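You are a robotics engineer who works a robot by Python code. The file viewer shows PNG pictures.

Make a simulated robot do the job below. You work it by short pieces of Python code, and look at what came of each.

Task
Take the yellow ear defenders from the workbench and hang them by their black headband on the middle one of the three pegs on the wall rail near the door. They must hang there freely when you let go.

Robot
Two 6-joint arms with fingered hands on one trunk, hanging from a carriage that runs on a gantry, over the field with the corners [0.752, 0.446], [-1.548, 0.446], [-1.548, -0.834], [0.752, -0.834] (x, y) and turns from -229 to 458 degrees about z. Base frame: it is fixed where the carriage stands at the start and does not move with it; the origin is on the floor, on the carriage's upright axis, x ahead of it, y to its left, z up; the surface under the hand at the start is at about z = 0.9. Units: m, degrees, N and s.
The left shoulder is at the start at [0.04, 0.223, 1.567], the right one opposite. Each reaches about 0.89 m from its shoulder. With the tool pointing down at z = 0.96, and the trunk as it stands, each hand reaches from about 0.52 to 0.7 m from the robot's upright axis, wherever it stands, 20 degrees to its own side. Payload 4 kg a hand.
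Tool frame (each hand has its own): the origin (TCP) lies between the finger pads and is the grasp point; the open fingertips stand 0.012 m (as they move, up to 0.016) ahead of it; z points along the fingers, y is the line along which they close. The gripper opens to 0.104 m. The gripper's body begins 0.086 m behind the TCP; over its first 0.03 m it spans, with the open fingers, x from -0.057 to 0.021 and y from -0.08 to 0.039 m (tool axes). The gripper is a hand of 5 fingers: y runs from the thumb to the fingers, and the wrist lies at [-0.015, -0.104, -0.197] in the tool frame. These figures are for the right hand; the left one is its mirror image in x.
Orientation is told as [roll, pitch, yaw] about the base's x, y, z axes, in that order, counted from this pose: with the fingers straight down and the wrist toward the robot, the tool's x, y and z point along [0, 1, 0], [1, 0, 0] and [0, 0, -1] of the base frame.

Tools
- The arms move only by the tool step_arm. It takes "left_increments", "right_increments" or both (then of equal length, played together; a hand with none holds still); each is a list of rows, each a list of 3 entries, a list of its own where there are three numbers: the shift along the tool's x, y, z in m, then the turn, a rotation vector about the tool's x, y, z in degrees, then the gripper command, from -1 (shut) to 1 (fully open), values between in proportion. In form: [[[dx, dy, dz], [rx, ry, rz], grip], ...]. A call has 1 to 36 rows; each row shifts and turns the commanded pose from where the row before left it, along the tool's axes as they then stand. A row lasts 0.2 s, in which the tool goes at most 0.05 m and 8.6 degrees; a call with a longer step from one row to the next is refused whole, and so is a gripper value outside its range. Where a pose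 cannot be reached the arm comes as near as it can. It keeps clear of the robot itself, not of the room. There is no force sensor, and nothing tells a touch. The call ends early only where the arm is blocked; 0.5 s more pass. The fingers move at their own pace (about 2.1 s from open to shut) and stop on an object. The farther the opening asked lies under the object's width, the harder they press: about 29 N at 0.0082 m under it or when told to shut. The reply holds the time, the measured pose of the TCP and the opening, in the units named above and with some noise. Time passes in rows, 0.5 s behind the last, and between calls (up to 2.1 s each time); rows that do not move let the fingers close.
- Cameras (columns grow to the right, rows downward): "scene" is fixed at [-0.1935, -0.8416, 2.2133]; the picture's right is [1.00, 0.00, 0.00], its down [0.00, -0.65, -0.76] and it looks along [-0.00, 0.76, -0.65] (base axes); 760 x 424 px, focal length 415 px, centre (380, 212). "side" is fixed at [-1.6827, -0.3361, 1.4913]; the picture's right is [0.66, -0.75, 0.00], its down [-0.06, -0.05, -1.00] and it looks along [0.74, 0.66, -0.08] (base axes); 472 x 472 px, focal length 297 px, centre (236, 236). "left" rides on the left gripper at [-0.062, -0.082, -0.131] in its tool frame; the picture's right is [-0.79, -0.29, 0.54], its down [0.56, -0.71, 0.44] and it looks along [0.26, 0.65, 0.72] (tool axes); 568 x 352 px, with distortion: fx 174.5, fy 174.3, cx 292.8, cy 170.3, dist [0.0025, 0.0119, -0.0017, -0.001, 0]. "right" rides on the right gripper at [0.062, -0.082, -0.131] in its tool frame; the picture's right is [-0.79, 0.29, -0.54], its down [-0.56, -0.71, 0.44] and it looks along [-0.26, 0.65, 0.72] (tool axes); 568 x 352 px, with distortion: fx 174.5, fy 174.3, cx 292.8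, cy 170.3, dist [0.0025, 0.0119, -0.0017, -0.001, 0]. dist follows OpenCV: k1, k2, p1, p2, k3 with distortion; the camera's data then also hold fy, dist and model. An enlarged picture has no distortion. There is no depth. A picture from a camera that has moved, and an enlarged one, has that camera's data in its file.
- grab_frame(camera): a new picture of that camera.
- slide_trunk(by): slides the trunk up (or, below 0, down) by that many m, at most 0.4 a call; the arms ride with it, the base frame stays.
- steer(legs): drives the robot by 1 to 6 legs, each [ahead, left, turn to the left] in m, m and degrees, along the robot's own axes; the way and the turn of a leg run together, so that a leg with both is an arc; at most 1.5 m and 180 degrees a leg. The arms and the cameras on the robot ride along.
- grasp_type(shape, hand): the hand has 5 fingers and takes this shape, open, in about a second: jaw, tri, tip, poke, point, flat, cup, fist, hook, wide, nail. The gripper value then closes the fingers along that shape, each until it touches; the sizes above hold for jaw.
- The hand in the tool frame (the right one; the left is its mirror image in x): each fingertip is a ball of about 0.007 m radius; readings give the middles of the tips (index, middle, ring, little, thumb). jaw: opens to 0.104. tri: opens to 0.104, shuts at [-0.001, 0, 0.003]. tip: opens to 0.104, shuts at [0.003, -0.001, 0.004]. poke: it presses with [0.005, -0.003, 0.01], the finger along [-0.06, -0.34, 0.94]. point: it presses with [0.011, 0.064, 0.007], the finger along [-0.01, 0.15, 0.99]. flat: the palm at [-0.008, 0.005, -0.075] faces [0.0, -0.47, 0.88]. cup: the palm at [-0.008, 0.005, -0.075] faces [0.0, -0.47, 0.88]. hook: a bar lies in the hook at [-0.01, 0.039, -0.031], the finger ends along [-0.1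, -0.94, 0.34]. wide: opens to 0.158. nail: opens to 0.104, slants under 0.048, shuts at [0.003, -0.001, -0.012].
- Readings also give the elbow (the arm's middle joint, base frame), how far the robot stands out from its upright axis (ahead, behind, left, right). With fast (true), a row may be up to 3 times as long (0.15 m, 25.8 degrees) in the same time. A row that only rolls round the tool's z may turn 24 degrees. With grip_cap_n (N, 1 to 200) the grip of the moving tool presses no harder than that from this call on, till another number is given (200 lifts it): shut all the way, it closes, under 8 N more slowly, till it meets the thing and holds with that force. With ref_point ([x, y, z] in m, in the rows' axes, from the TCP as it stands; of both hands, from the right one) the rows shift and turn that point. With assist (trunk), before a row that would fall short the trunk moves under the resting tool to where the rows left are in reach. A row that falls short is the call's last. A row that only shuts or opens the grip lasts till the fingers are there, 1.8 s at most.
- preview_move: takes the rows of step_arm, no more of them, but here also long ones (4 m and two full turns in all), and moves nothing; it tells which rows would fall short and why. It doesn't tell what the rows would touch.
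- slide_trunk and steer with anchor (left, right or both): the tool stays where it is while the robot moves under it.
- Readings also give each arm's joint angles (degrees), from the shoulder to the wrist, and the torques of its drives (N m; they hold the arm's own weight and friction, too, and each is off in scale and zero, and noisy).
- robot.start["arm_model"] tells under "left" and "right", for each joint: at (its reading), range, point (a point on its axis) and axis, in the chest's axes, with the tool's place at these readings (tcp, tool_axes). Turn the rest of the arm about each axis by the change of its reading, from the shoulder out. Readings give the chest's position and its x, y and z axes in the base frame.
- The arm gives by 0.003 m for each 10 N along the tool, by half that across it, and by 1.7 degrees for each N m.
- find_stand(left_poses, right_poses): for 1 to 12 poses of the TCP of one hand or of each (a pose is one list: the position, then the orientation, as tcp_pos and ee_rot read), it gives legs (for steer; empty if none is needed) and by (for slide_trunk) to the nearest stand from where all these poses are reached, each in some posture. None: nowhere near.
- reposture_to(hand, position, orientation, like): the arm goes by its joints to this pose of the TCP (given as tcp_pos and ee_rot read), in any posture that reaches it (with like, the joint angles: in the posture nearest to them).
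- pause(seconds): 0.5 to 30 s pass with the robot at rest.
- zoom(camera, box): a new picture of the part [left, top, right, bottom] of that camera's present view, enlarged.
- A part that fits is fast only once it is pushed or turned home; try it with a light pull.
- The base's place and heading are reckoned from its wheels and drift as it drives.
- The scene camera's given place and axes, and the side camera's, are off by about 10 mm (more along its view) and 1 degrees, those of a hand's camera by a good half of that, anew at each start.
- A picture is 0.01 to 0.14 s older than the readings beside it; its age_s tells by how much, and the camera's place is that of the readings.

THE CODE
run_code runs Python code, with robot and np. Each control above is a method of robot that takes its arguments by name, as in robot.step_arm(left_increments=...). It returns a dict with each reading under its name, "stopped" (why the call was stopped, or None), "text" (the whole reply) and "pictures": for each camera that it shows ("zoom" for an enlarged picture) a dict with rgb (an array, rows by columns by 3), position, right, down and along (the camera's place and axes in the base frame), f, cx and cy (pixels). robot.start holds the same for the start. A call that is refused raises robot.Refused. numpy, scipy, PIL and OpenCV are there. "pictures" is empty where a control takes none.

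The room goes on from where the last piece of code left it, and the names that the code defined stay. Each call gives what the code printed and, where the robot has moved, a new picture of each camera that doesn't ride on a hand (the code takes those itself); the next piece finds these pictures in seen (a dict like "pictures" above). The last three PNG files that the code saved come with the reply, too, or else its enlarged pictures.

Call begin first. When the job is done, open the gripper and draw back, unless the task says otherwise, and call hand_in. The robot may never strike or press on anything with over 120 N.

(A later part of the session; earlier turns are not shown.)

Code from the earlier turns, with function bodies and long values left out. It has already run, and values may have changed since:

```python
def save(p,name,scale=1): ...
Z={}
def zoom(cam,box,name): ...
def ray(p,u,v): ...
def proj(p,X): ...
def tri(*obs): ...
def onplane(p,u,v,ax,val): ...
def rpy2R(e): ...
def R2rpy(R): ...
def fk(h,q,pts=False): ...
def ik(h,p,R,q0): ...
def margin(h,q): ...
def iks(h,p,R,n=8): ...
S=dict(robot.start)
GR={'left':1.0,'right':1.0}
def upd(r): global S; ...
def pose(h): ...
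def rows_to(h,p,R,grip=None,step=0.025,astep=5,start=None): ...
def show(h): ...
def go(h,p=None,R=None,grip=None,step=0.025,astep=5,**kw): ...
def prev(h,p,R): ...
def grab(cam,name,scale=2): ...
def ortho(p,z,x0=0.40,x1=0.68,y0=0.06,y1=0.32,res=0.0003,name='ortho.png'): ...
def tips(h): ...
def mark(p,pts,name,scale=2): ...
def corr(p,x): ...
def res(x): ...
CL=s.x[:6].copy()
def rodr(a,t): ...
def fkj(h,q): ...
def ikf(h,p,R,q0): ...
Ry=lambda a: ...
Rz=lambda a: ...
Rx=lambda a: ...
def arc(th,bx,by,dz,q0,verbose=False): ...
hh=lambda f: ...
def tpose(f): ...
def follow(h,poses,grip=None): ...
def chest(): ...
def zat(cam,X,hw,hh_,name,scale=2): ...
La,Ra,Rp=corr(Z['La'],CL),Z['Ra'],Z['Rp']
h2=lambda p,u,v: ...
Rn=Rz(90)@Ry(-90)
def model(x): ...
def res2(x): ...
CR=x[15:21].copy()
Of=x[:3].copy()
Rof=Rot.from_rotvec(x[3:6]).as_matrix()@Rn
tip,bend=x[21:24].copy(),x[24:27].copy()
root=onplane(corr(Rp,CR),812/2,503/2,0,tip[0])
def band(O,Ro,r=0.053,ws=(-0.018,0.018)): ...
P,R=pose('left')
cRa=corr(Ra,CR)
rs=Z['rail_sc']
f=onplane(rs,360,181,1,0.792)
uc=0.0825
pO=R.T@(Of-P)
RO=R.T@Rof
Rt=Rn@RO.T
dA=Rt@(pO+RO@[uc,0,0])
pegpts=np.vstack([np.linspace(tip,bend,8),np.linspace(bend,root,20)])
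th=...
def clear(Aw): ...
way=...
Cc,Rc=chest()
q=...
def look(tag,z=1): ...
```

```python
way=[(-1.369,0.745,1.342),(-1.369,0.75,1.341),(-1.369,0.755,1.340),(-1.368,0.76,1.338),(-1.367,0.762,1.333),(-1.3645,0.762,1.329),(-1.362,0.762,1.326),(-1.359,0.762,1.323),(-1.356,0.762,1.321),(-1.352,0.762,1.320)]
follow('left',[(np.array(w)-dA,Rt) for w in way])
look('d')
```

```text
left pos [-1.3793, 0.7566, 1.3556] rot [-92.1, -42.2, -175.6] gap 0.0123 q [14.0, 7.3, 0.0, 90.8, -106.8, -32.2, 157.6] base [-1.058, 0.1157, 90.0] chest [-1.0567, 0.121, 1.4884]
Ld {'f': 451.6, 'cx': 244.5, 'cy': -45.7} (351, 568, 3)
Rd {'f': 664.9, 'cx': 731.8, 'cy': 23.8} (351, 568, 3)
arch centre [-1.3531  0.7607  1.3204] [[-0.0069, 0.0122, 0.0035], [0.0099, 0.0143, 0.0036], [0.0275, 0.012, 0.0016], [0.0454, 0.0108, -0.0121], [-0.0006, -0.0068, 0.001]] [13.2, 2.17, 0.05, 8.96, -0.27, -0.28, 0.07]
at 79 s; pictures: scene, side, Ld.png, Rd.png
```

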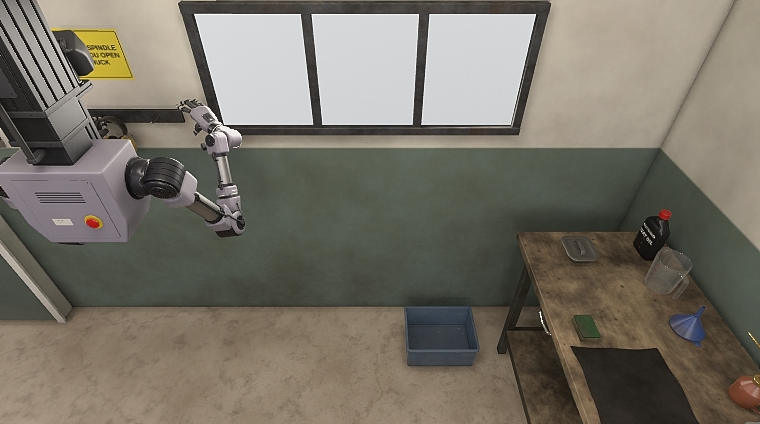

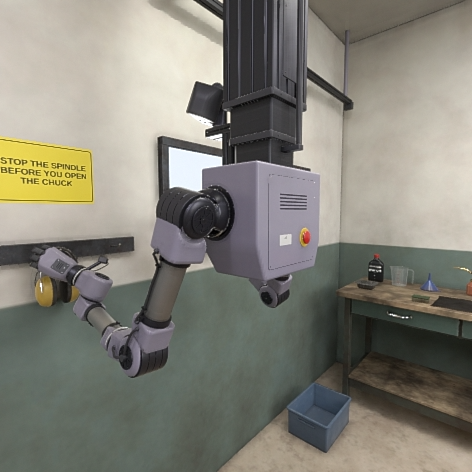

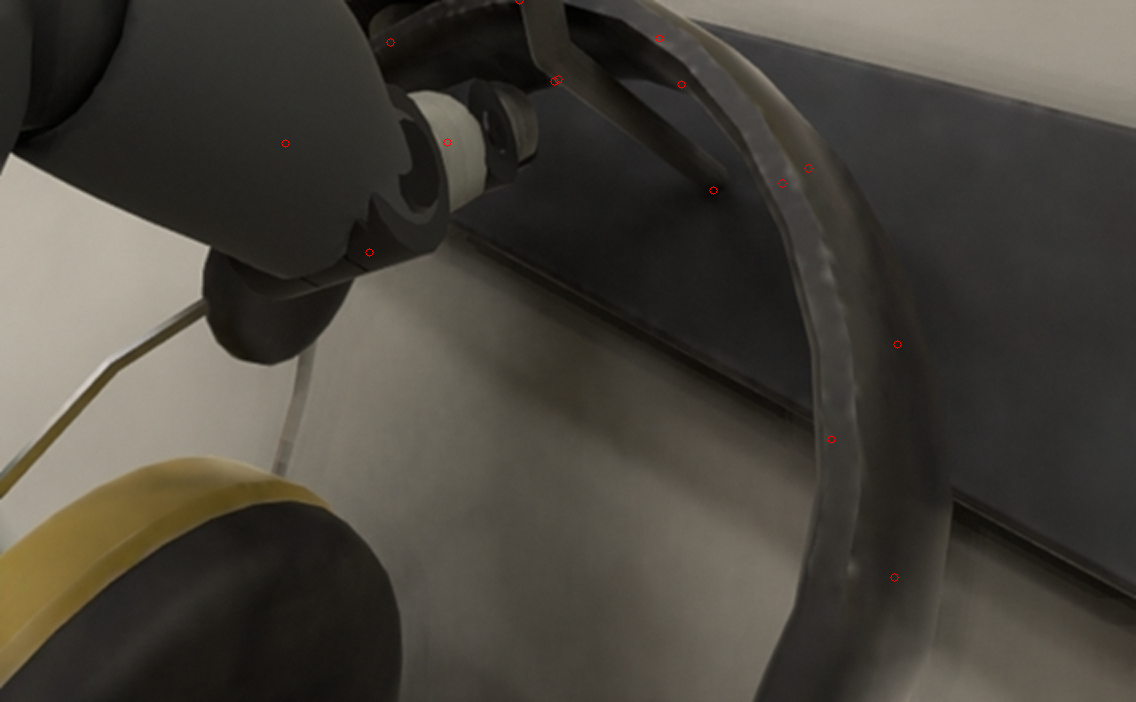

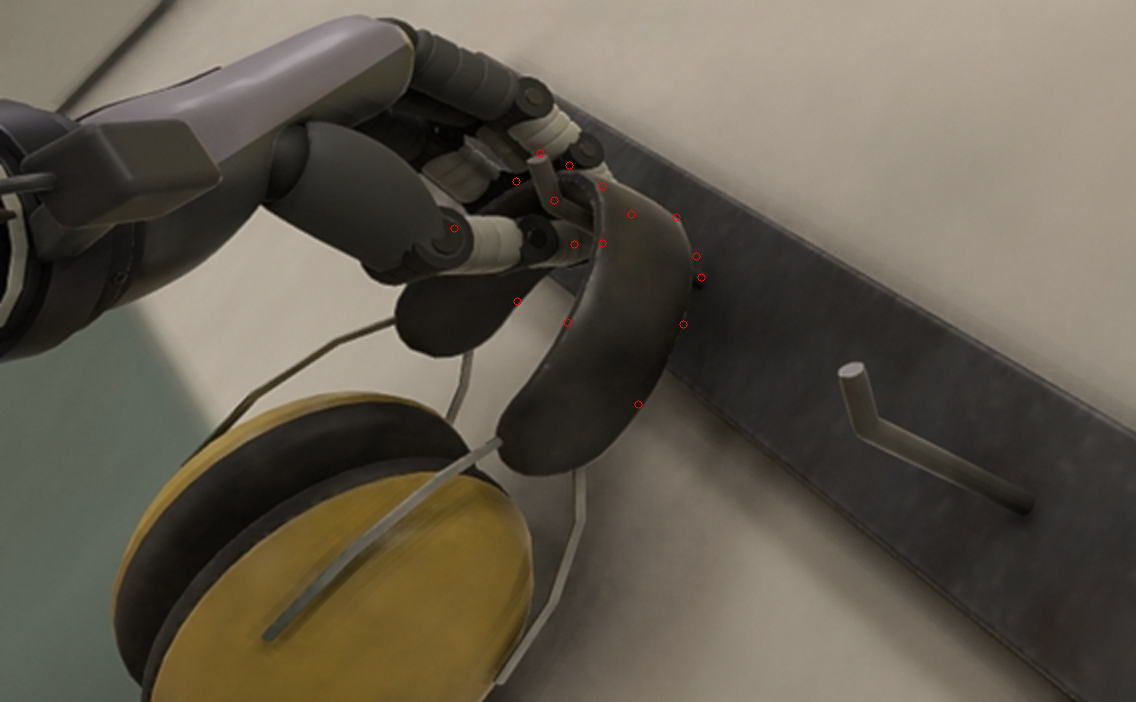

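```python
zat('left',bend+[0,0.015,0],50,31,'Le')
zat('right',bend+[0,0.02,0],32,20,'Re')
zoom('side',[20,230,100,310],'sd')
```

```text
Le {'f': 985.5, 'cx': 147.0, 'cy': -43.8} (351, 568, 3)
Re {'f': 1534.2, 'cx': 1260.2, 'cy': -24.7} (351, 568, 3)
sd {'f': 1750.1, 'cx': 1274.4, 'cy': 35.4} (472, 472, 3)
at 79 s; pictures: Le.png, Re.png, sd.png
```

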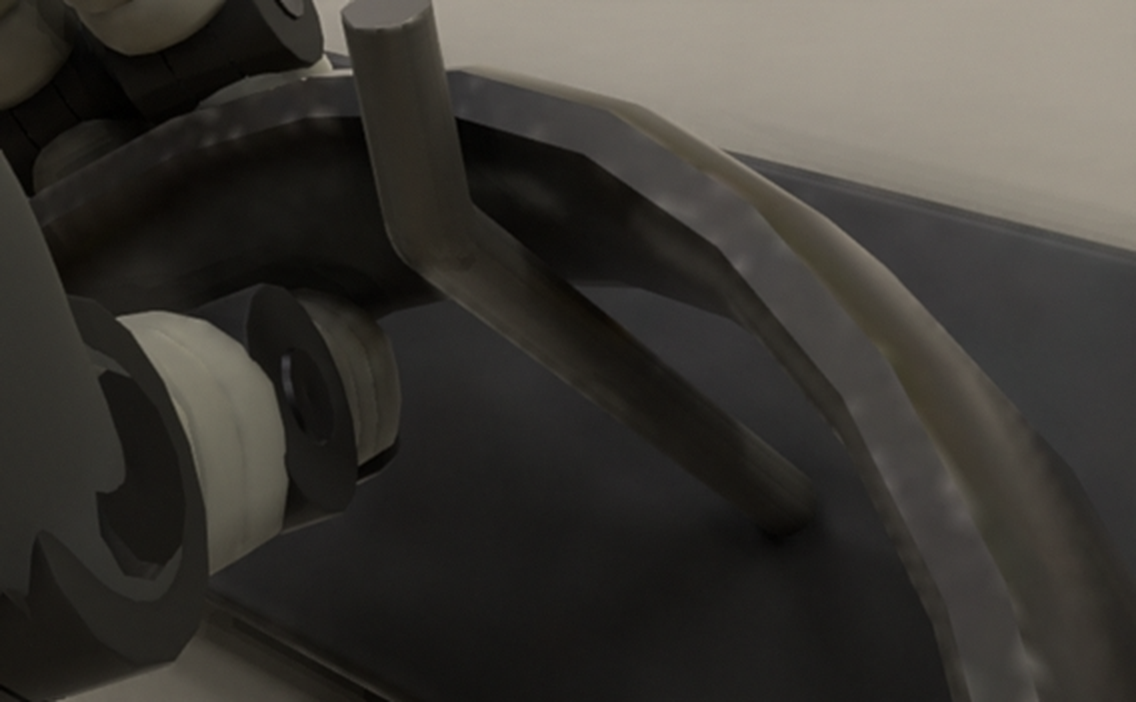

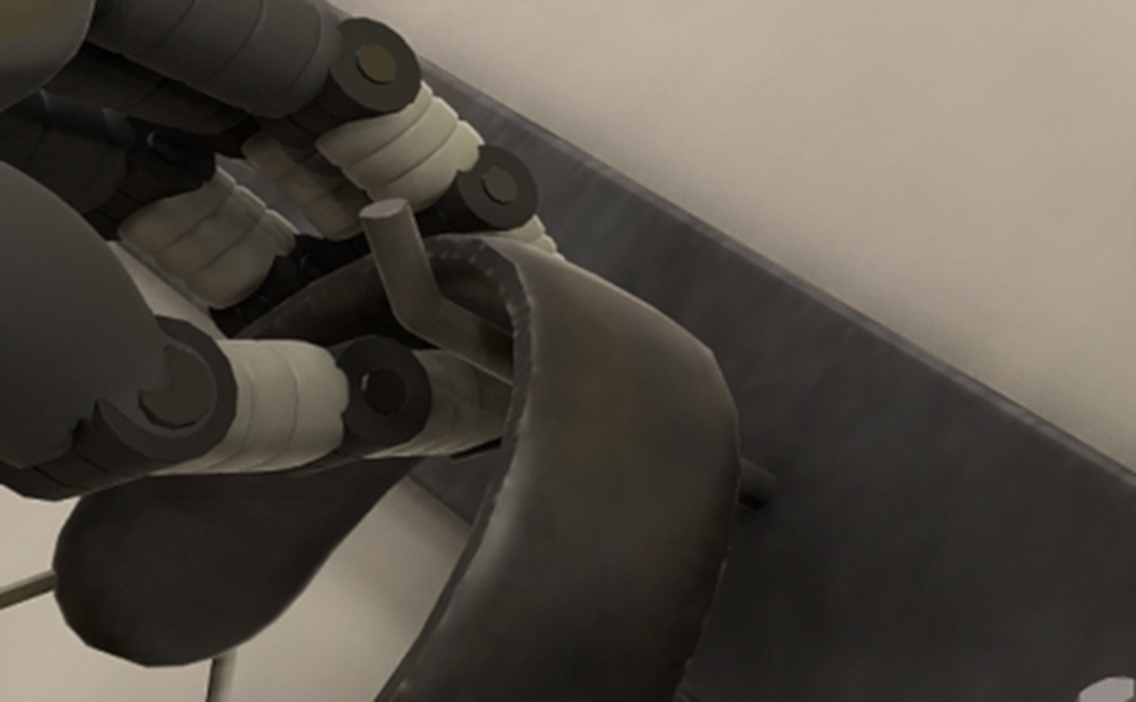

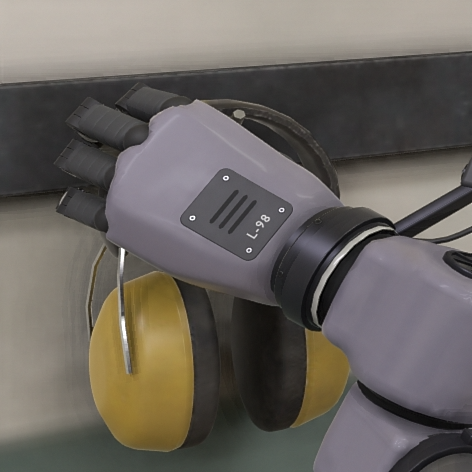

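```python
Le,Re=corr(Z['Le'],CL),corr(Z['Re'],CR)
t2=tri(h2(Le,387,14),h2(Re,385,208));b2=tri(h2(Le,432,240),h2(Re,420,313));r2=tri(h2(Le,788,507),h2(Re,762,490));print(t2,b2,r2)
for uv in [(250,128),(340,118),(470,122),(585,155),(715,247)]: print(uv,onplane(Le,uv[0]/2,uv[1]/2,1,b2[0][1]+0.007))
for uv in [(385,315),(440,300),(575,283),(640,288),(730,318)]: print('far',uv,onplane(Le,uv[0]/2,uv[1]/2,1,b2[0][1]+0.04))
r=upd(robot.step_arm(left_increments=[[(pose('left')[1].T@np.array([0,0,-0.001])).tolist(),[0,0,0],-1]]*2));show('left');print(S['left_fingertips'],S['left_joint torques'])
zat('left',bend+[0,0.015,0],50,31,'Lf')
zat('right',bend+[0,0.02,-0.04],75,46,'Rf')
```

```text
(array([-1.3509,  0.7252,  1.3717]), [0.0023, 0.0023]) (array([-1.3518,  0.7395,  1.3612]), [0.0021, 0.0021]) (array([-1.3506,  0.7994,  1.3597]), [0.0016, 0.0016])
(250, 128) [-1.3798  0.7465  1.3688]
(340, 118) [-1.3713  0.7465  1.3716]
(470, 122) [-1.3593  0.7465  1.374 ]
(585, 155) [-1.3487  0.7465  1.3738]
(715, 247) [-1.3363  0.7465  1.37  ]
far (385, 315) [-1.3853  0.7795  1.3625]
far (440, 300) [-1.3801  0.7795  1.3655]
far (575, 283) [-1.3672  0.7795  1.3709]
far (640, 288) [-1.3609  0.7795  1.3722]
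far (730, 318) [-1.3518  0.7795  1.3721]
left pos [-1.3782, 0.7572, 1.3539] rot [-92.2, -42.2, -175.7] gap 0.0123 q [13.9, 7.4, 0.0, 90.5, -107.3, -32.3, 158.3] base [-1.058, 0.1157, 90.0] chest [-1.0566, 0.1211, 1.4884]
[[-0.0069, 0.0122, 0.0035], [0.0099, 0.0143, 0.0036], [0.0275, 0.012, 0.0016], [0.0454, 0.0108, -0.0121], [-0.0006, -0.0068, 0.001]] [13.84, 1.96, 0.04, 8.78, -0.12, -0.3, 0.08]
Lf {'f': 985.5, 'cx': 141.4, 'cy': -21.0} (351, 568, 3)
Rf {'f': 664.9, 'cx': 742.8, 'cy': 39.1} (351, 568, 3)
at 80 s; pictures: scene, side, Lf.png, Rf.png
```

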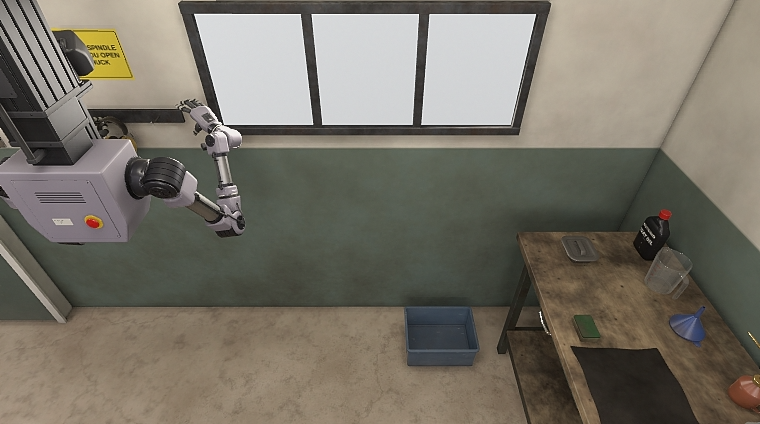

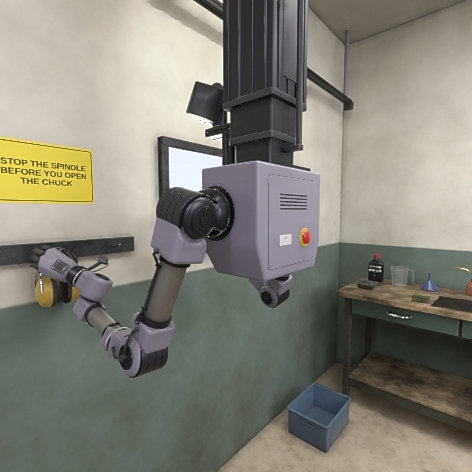

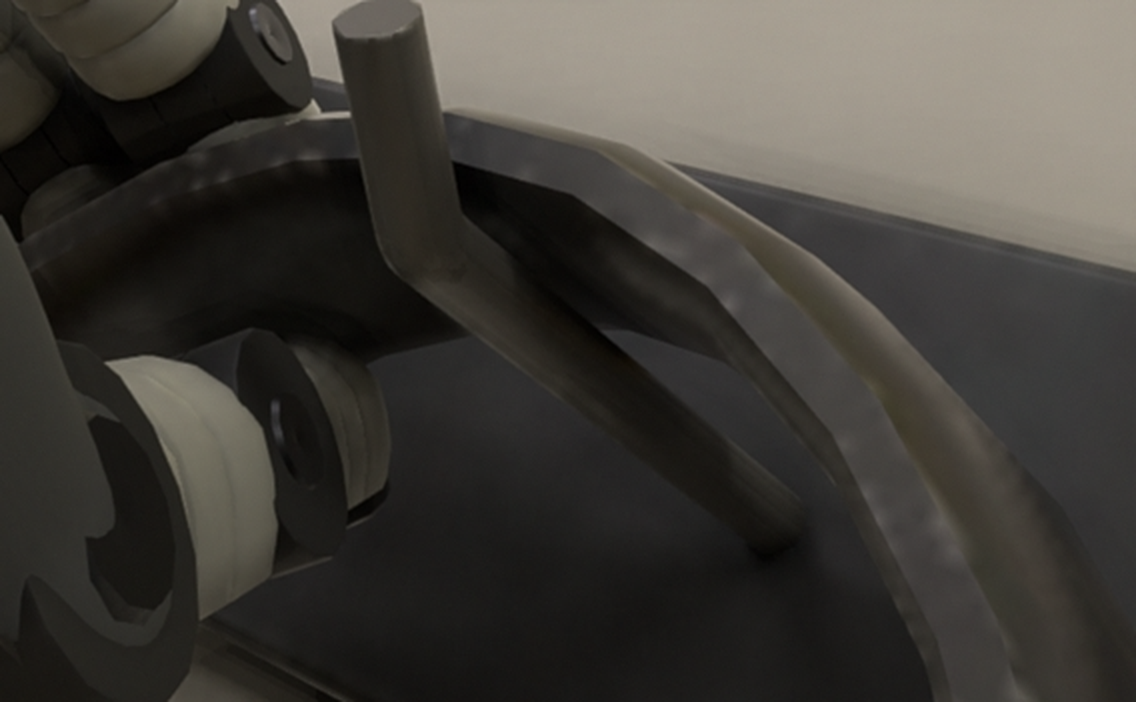

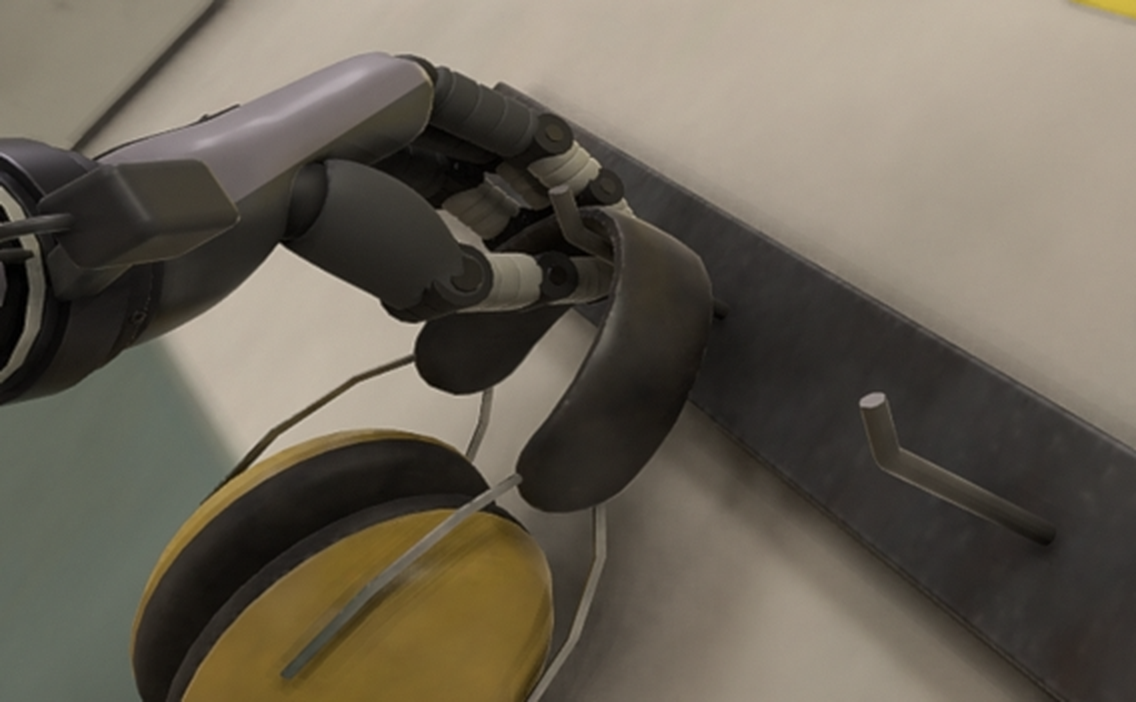

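```python
r=upd(robot.step_arm(left_increments=[[(pose('left')[1].T@np.array([0.0002,0.0003,-0.001])).tolist(),[0,0,0],-1]]*4));show('left');print(S['left_fingertips'],S['left_joint torques'])
def zbox(cam,box,name,scale=2):
    z=zoom(cam,box,name);save(z,name+'.png',scale);return z
zbox('left',[267,172,367,234],'Lg')
zat('right',bend+[0,0.02,0],32,20,'Rg')
```

```text
left pos [-1.3788, 0.7581, 1.35] rot [-92.2, -42.1, -175.7] gap 0.0126 q [14.0, 7.4, 0.0, 90.0, -108.0, -32.5, 159.2] base [-1.058, 0.1157, 90.0] chest [-1.0567, 0.1212, 1.4885]
[[-0.0069, 0.0122, 0.0035], [0.0101, 0.0138, 0.002], [0.0274, 0.0123, 0.0006], [0.0454, 0.0108, -0.0121], [-0.0008, -0.0068, -0.0004]] [11.89, 1.84, 0.03, 7.41, 0.02, -0.28, -0.08]
Lg {'f': 985.5, 'cx': 147.0, 'cy': -9.8} (351, 568, 3)
Rg {'f': 1534.2, 'cx': 1260.2, 'cy': -24.7} (351, 568, 3)
at 81 s; pictures: scene, side, Lg.png, Rg.png
```

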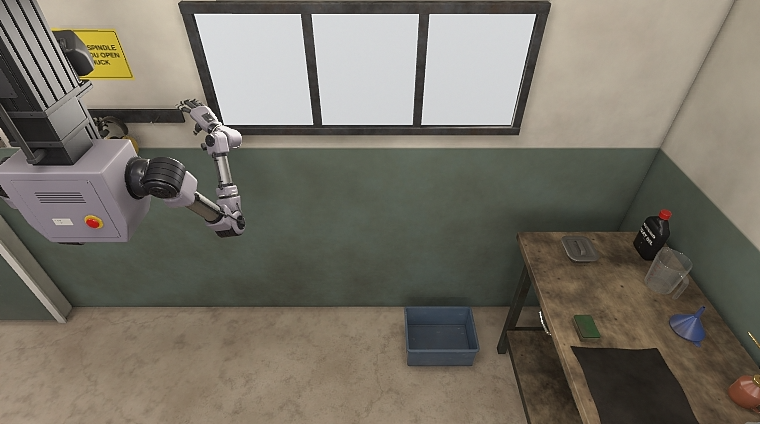

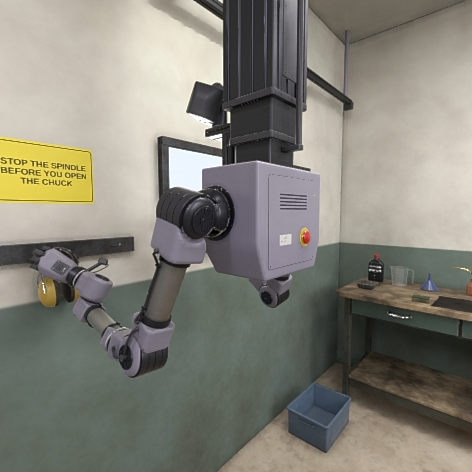

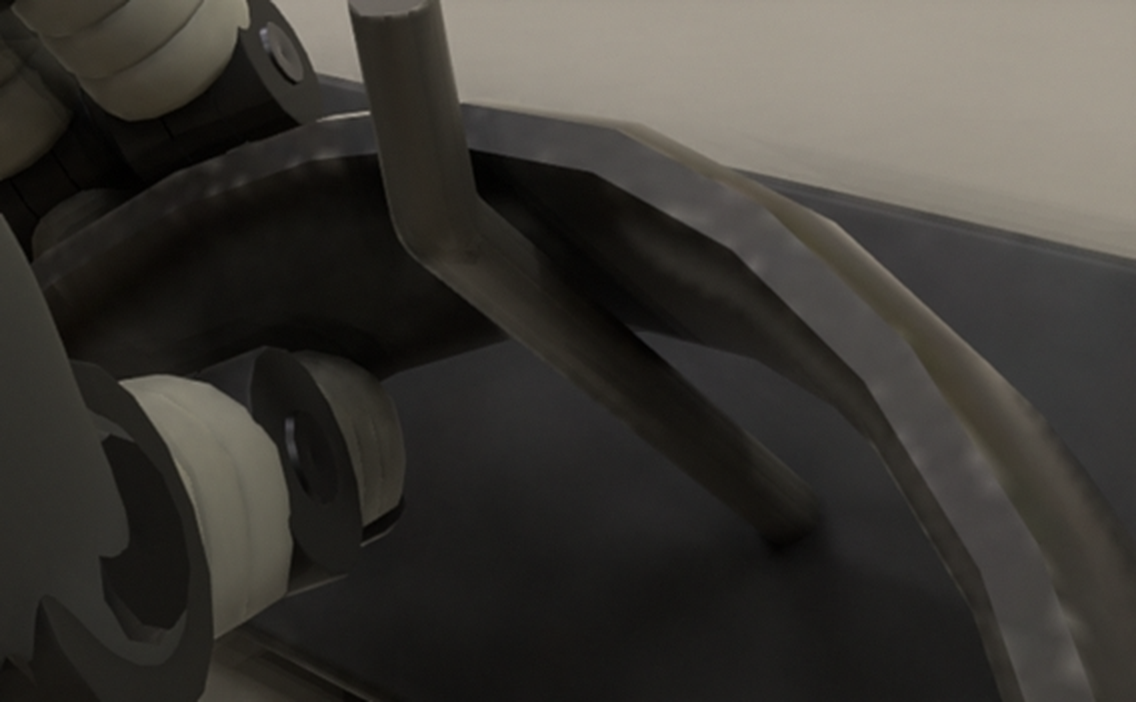

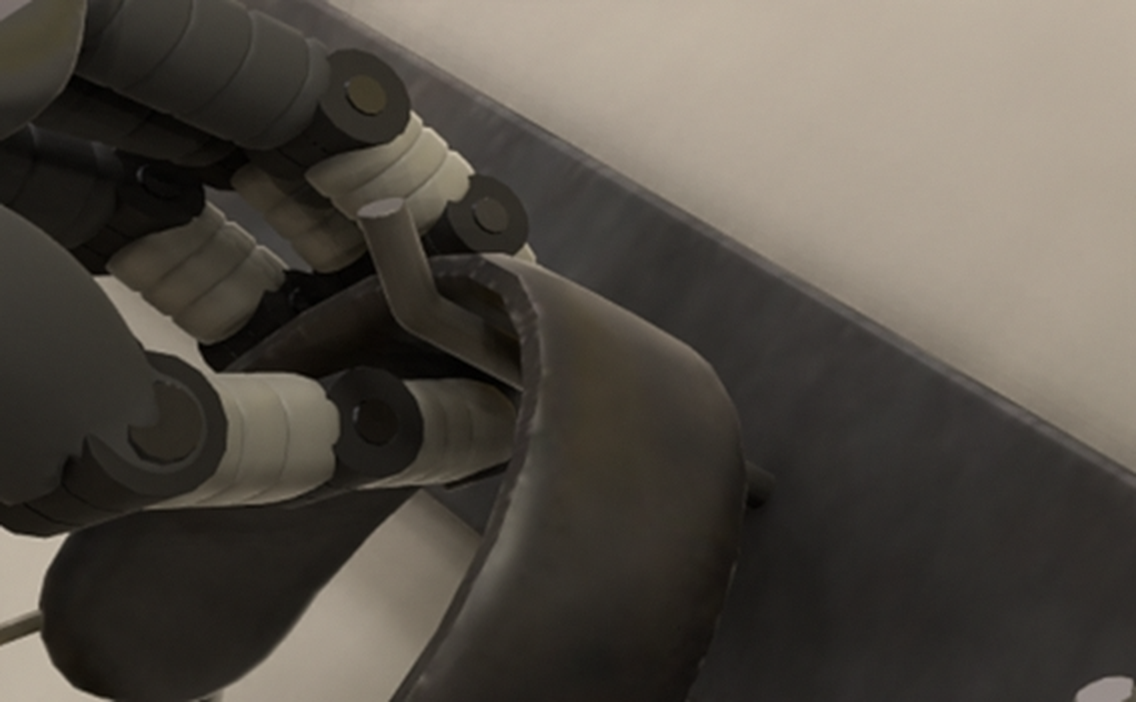

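```python
r=upd(robot.step_arm(left_increments=[[[0,0,0],[0,0,0],g] for g in [-0.85,-0.78,-0.72,-0.66,-0.6,-0.54,-0.48,-0.42,-0.36,-0.3,-0.3]]));GR['left']=-0.3
upd(robot.pause(seconds=1.5));show('left');print(S['left_fingertips'],S['left_joint torques'])
zbox('left',[230,150,420,300],'Lh')
zat('right',bend+[0,0.02,-0.06],85,53,'Rh')
```

```text
left pos [-1.3789, 0.7581, 1.3497] rot [-92.1, -42.2, -175.7] gap 0.0361 q [13.9, 7.4, 0.0, 89.9, -108.0, -32.5, 159.2] base [-1.058, 0.1157, 90.0] chest [-1.0567, 0.1212, 1.4884]
[[-0.0081, 0.0247, 0.0041], [0.01, 0.0246, 0.004], [0.0276, 0.0241, 0.0001], [0.0494, 0.0262, -0.012], [-0.0002, -0.0266, 0.0029]] [12.41, 2.21, 0.06, 7.67, -0.13, -0.26, 0.0]
Lh {'f': 408.4, 'cx': 208.8, 'cy': 47.4} (351, 568, 3)
Rh {'f': 577.3, 'cx': 699.2, 'cy': 30.7} (351, 568, 3)
at 85 s; pictures: scene, side, Lh.png, Rh.png
```

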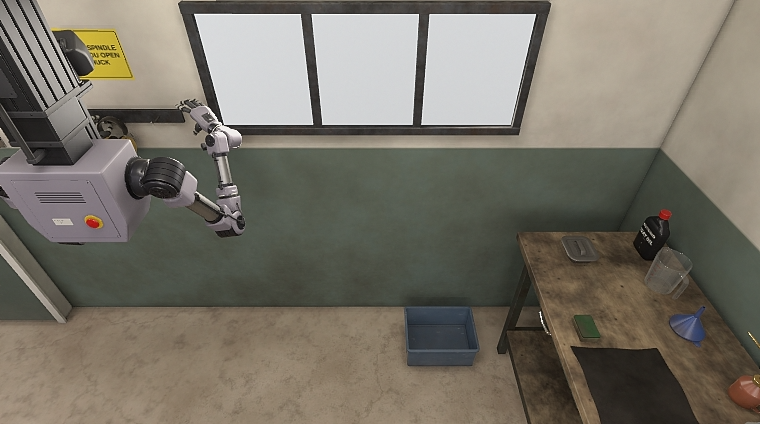

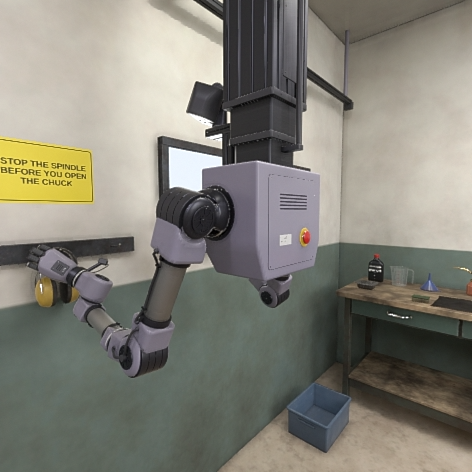

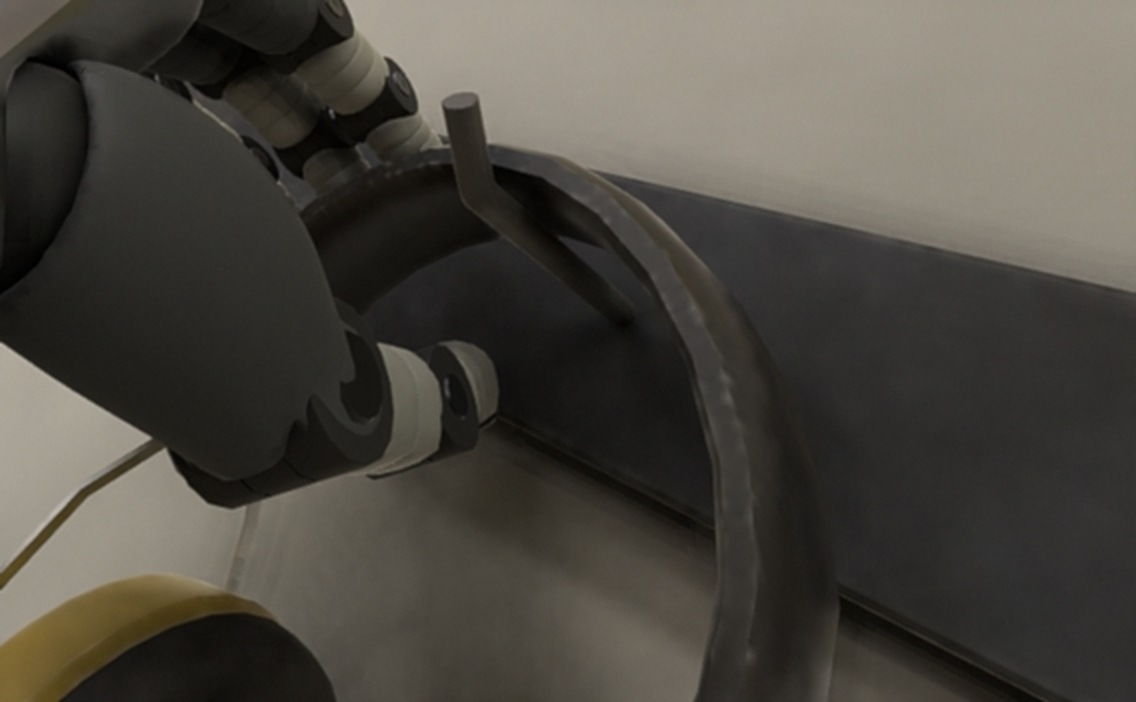

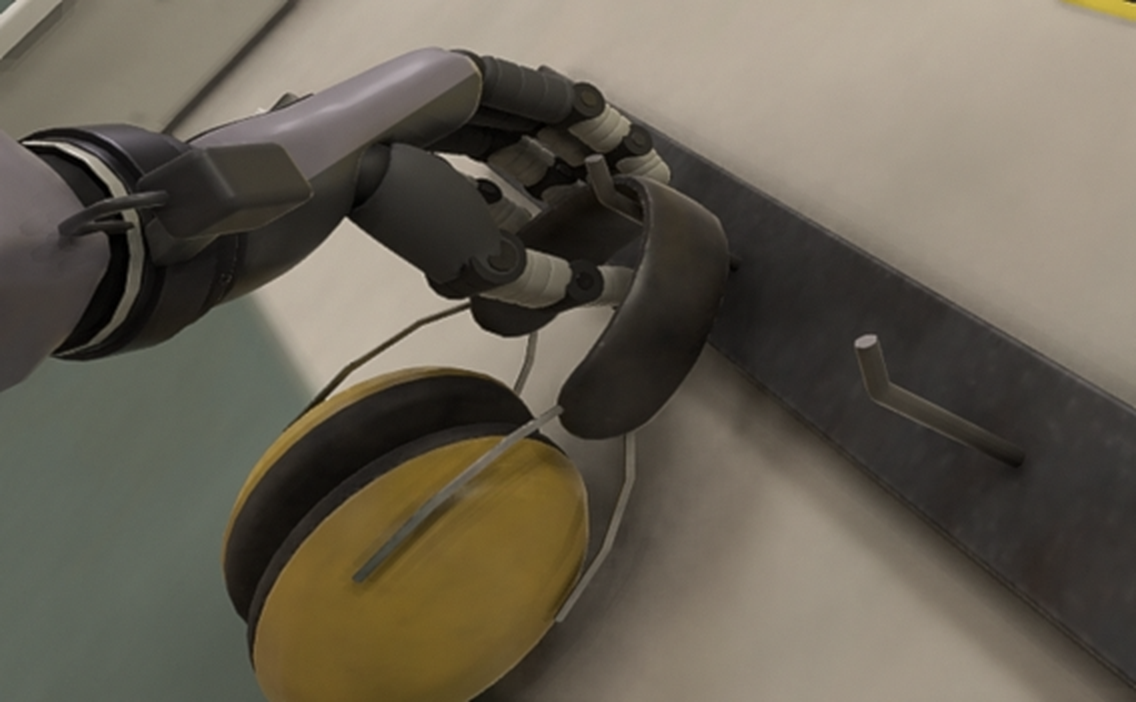

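```python
P,R=pose('left')
go('left',P+[0,-0.06,0],R,step=0.006)
go('left',P+[0,-0.17,0],R,step=0.015)
r=upd(robot.step_arm(left_increments=[[[0,0,0],[0,0,0],1]]));GR['left']=1
upd(robot.pause(seconds=3))
zat('left',bend+[0,0.02,-0.06],90,56,'Li')
zat('right',bend+[0,0.02,-0.07],85,53,'Ri')
zoom('side',[20,230,100,310],'sd')
```

```text
left pos [-1.3787, 0.6994, 1.3489] rot [-92.1, -42.1, -175.8] gap 0.0361 q [4.7, 8.0, 0.0, 101.5, -103.3, -33.1, 154.3] base [-1.058, 0.1157, 90.0] chest [-1.0567, 0.1212, 1.4884]
left pos [-1.3793, 0.587, 1.35] rot [-92.0, -42.1, -175.8] gap 0.0361 q [-14.1, 11.7, 0.0, 120.1, -99.7, -37.3, 152.7] base [-1.058, 0.1157, 90.0] chest [-1.0567, 0.1213, 1.4884]
Li {'f': 551.6, 'cx': 67.3, 'cy': -181.7} (351, 568, 3)
Ri {'f': 577.7, 'cx': 708.8, 'cy': 20.6} (351, 568, 3)
sd {'f': 1750.1, 'cx': 1274.4, 'cy': 35.4} (472, 472, 3)
at 98 s; pictures: scene, side, Li.png, Ri.png, sd.png
```

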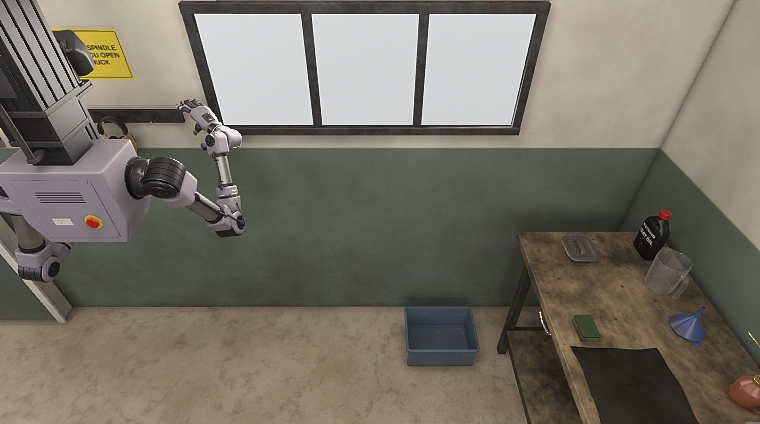

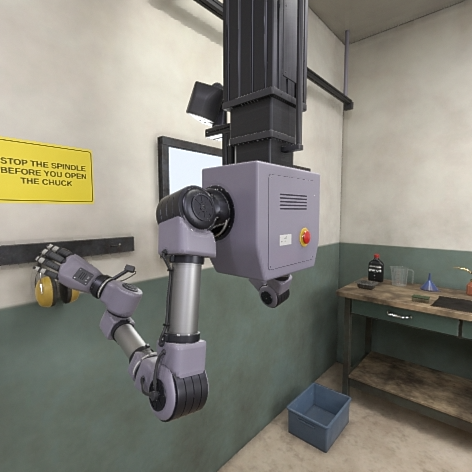

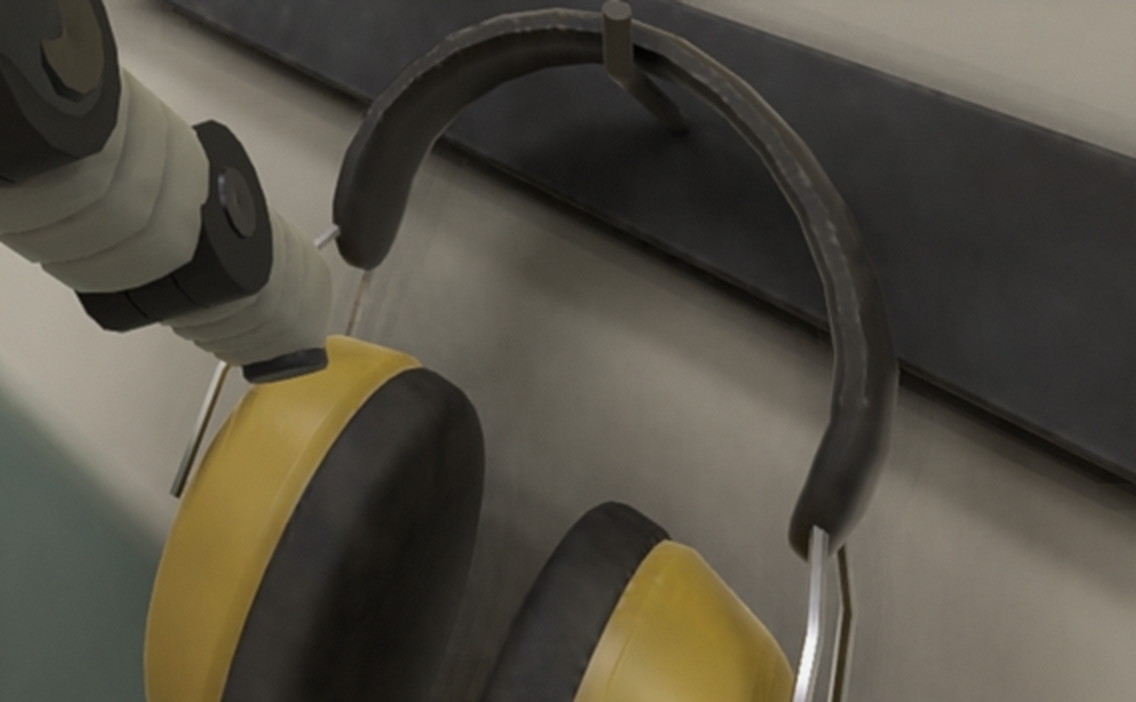

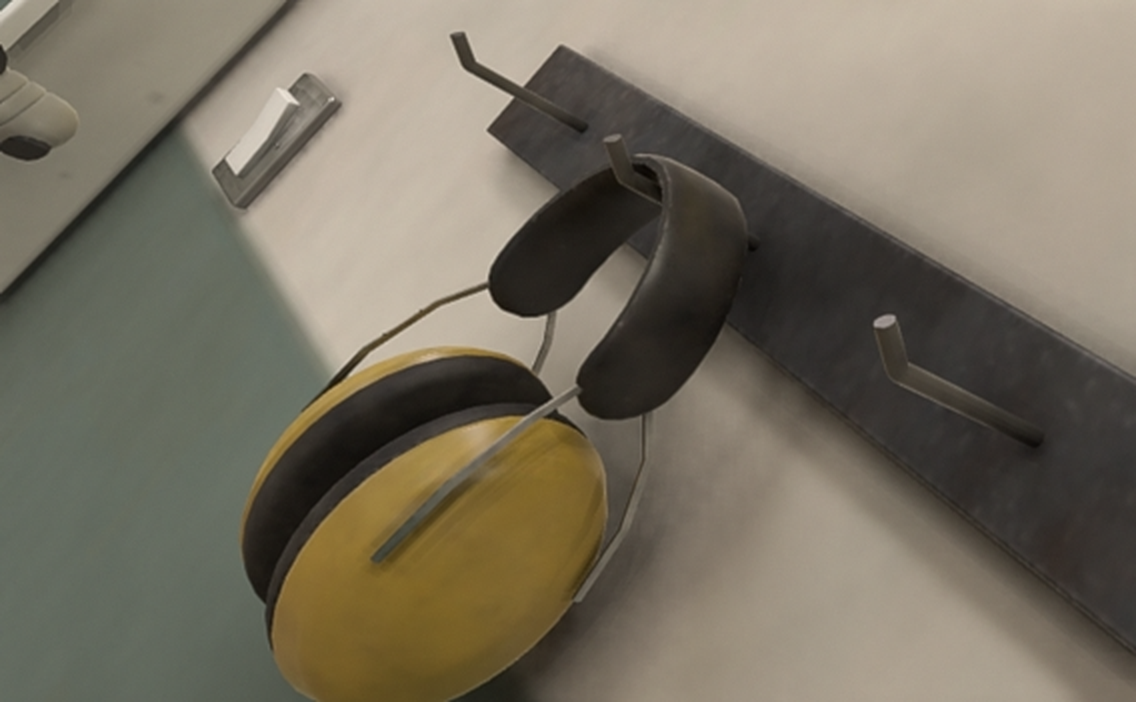

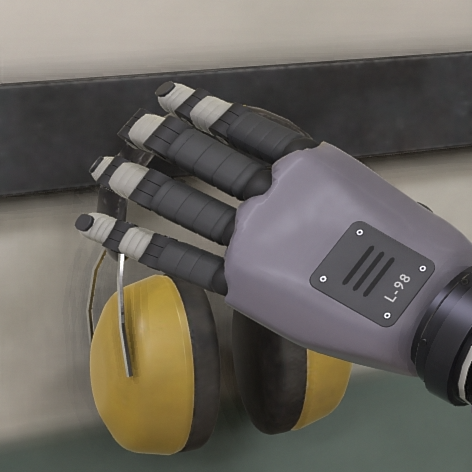

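```python
upd(robot.steer(legs=[[-0.3,0,0]]))
upd(robot.steer(legs=[[0,0,-130]]));show('left');show('right')
a=zoom('scene',[30,95,200,185],'f1');upd(robot.pause(seconds=4));b=zoom('scene',[30,95,200,185],'f2')
def yc(p):
    im=p['rgb'].astype(int);m=(im[...,0]-im[...,2]>60)&(im[...,1]-im[...,2]>40);m[:120]=0;return np.argwhere(m).mean(0),m.sum()
print(yc(a),yc(b))
import os;os.remove('f1.png')
for c in ['left','right']:
    p=robot.grab_frame(camera=c)['pictures'][c];print(c,proj(p,[0.56,-0.48,1.0]),np.dot(np.array([0.56,-0.48,1.0])-p['position'],p['along']))
    save(p,'end_'+c+'.png',2)
```

```text
left pos [-0.4977, -0.2543, 1.3497] rot [-92.3, -42.1, 51.7] gap 0.099 q [-14.1, 11.6, 0.0, 120.0, -99.8, -37.3, 152.7] base [-1.0589, -0.177, -42.9] chest [-1.0579, -0.1775, 1.4878]
right pos [-0.7363, -0.6099, 1.4202] rot [-0.5, -68.3, 12.8] gap 0.1038 q [18.7, 14.0, 0.0, 129.8, 75.9, -50.5, -26.7] base [-1.0589, -0.177, -42.9] chest [-1.0579, -0.1775, 1.4878]
f1 {'f': 1857.1, 'cx': 1564.7, 'cy': 533.9} (424, 760, 3)
f2 {'f': 1857.1, 'cx': 1564.7, 'cy': 533.9} (424, 760, 3)
(array([241.8701, 413.4528]), np.int64(6241)) (array([241.8397, 413.4809]), np.int64(6243))
left [291.5278 283.8602] 1.08096797
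right [208.2206 261.5207] 1.2332413800000002
at 110 s; pictures: scene, side, f2.png, end_left.png, end_right.png
```

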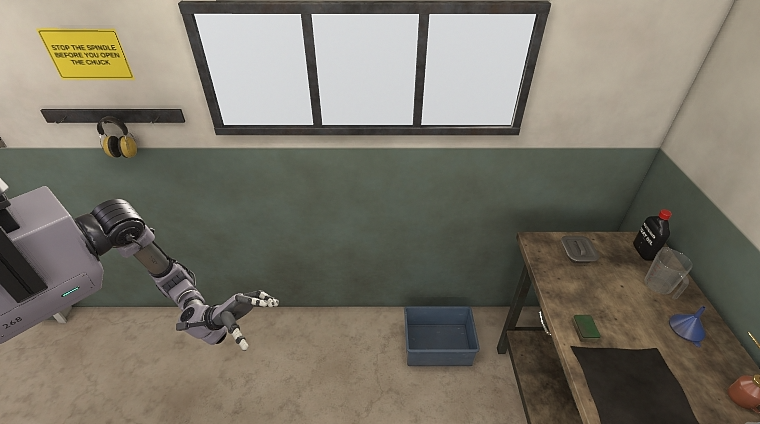

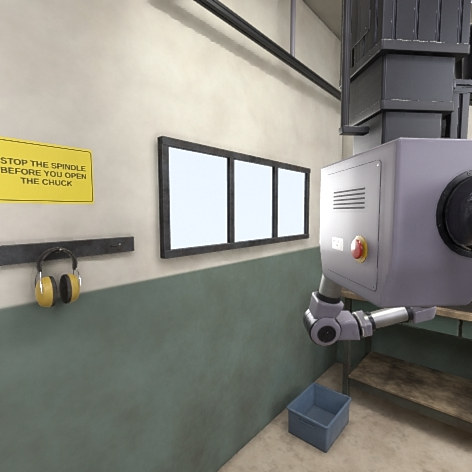

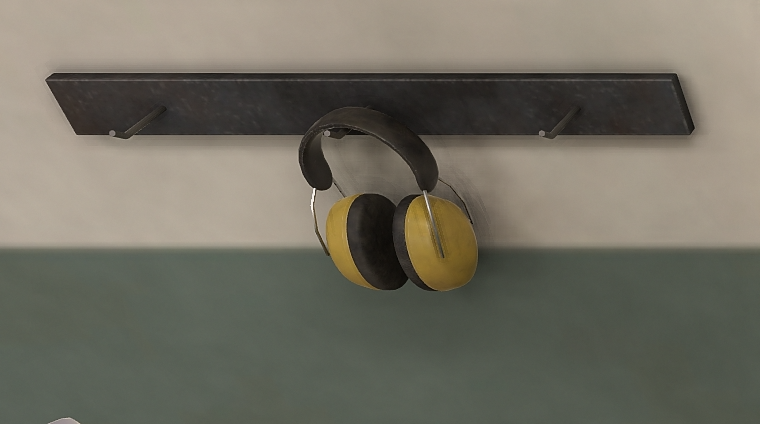

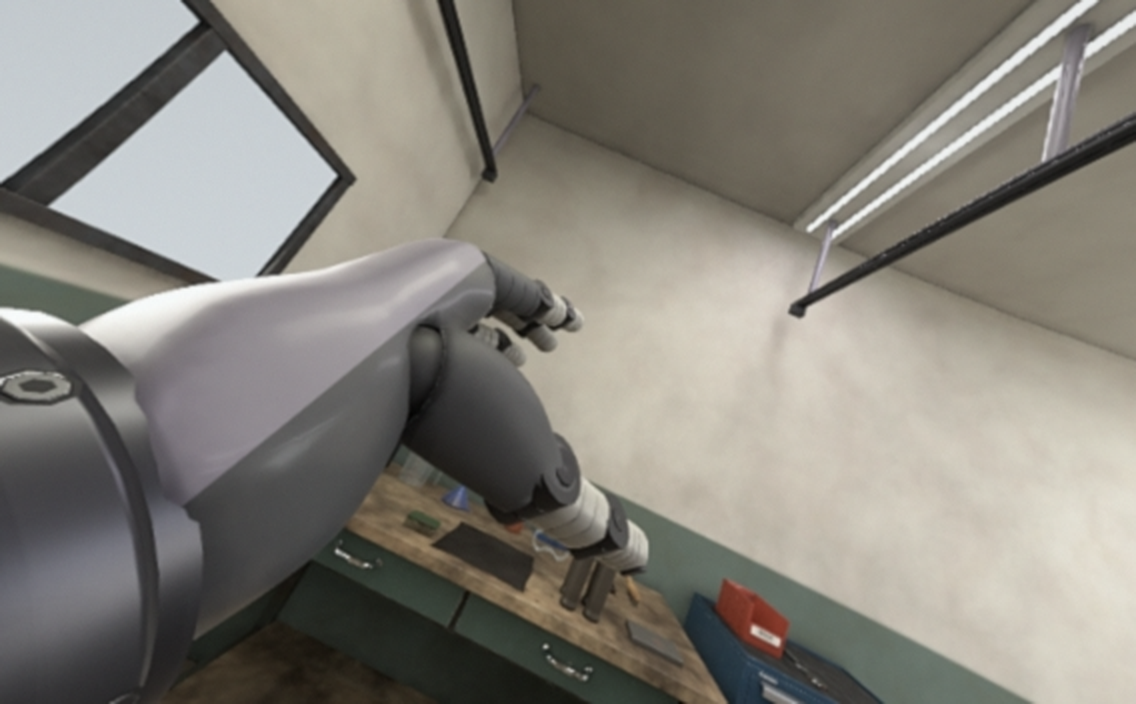

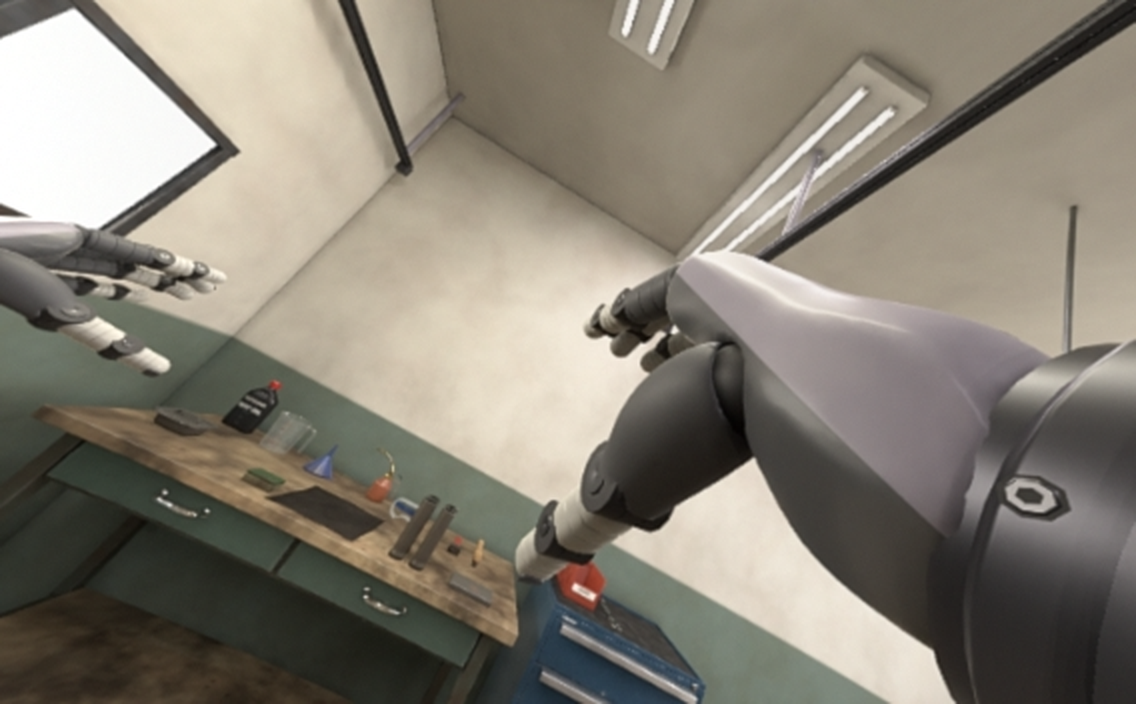

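Request:
hand_in()

```text
Handed in.
```

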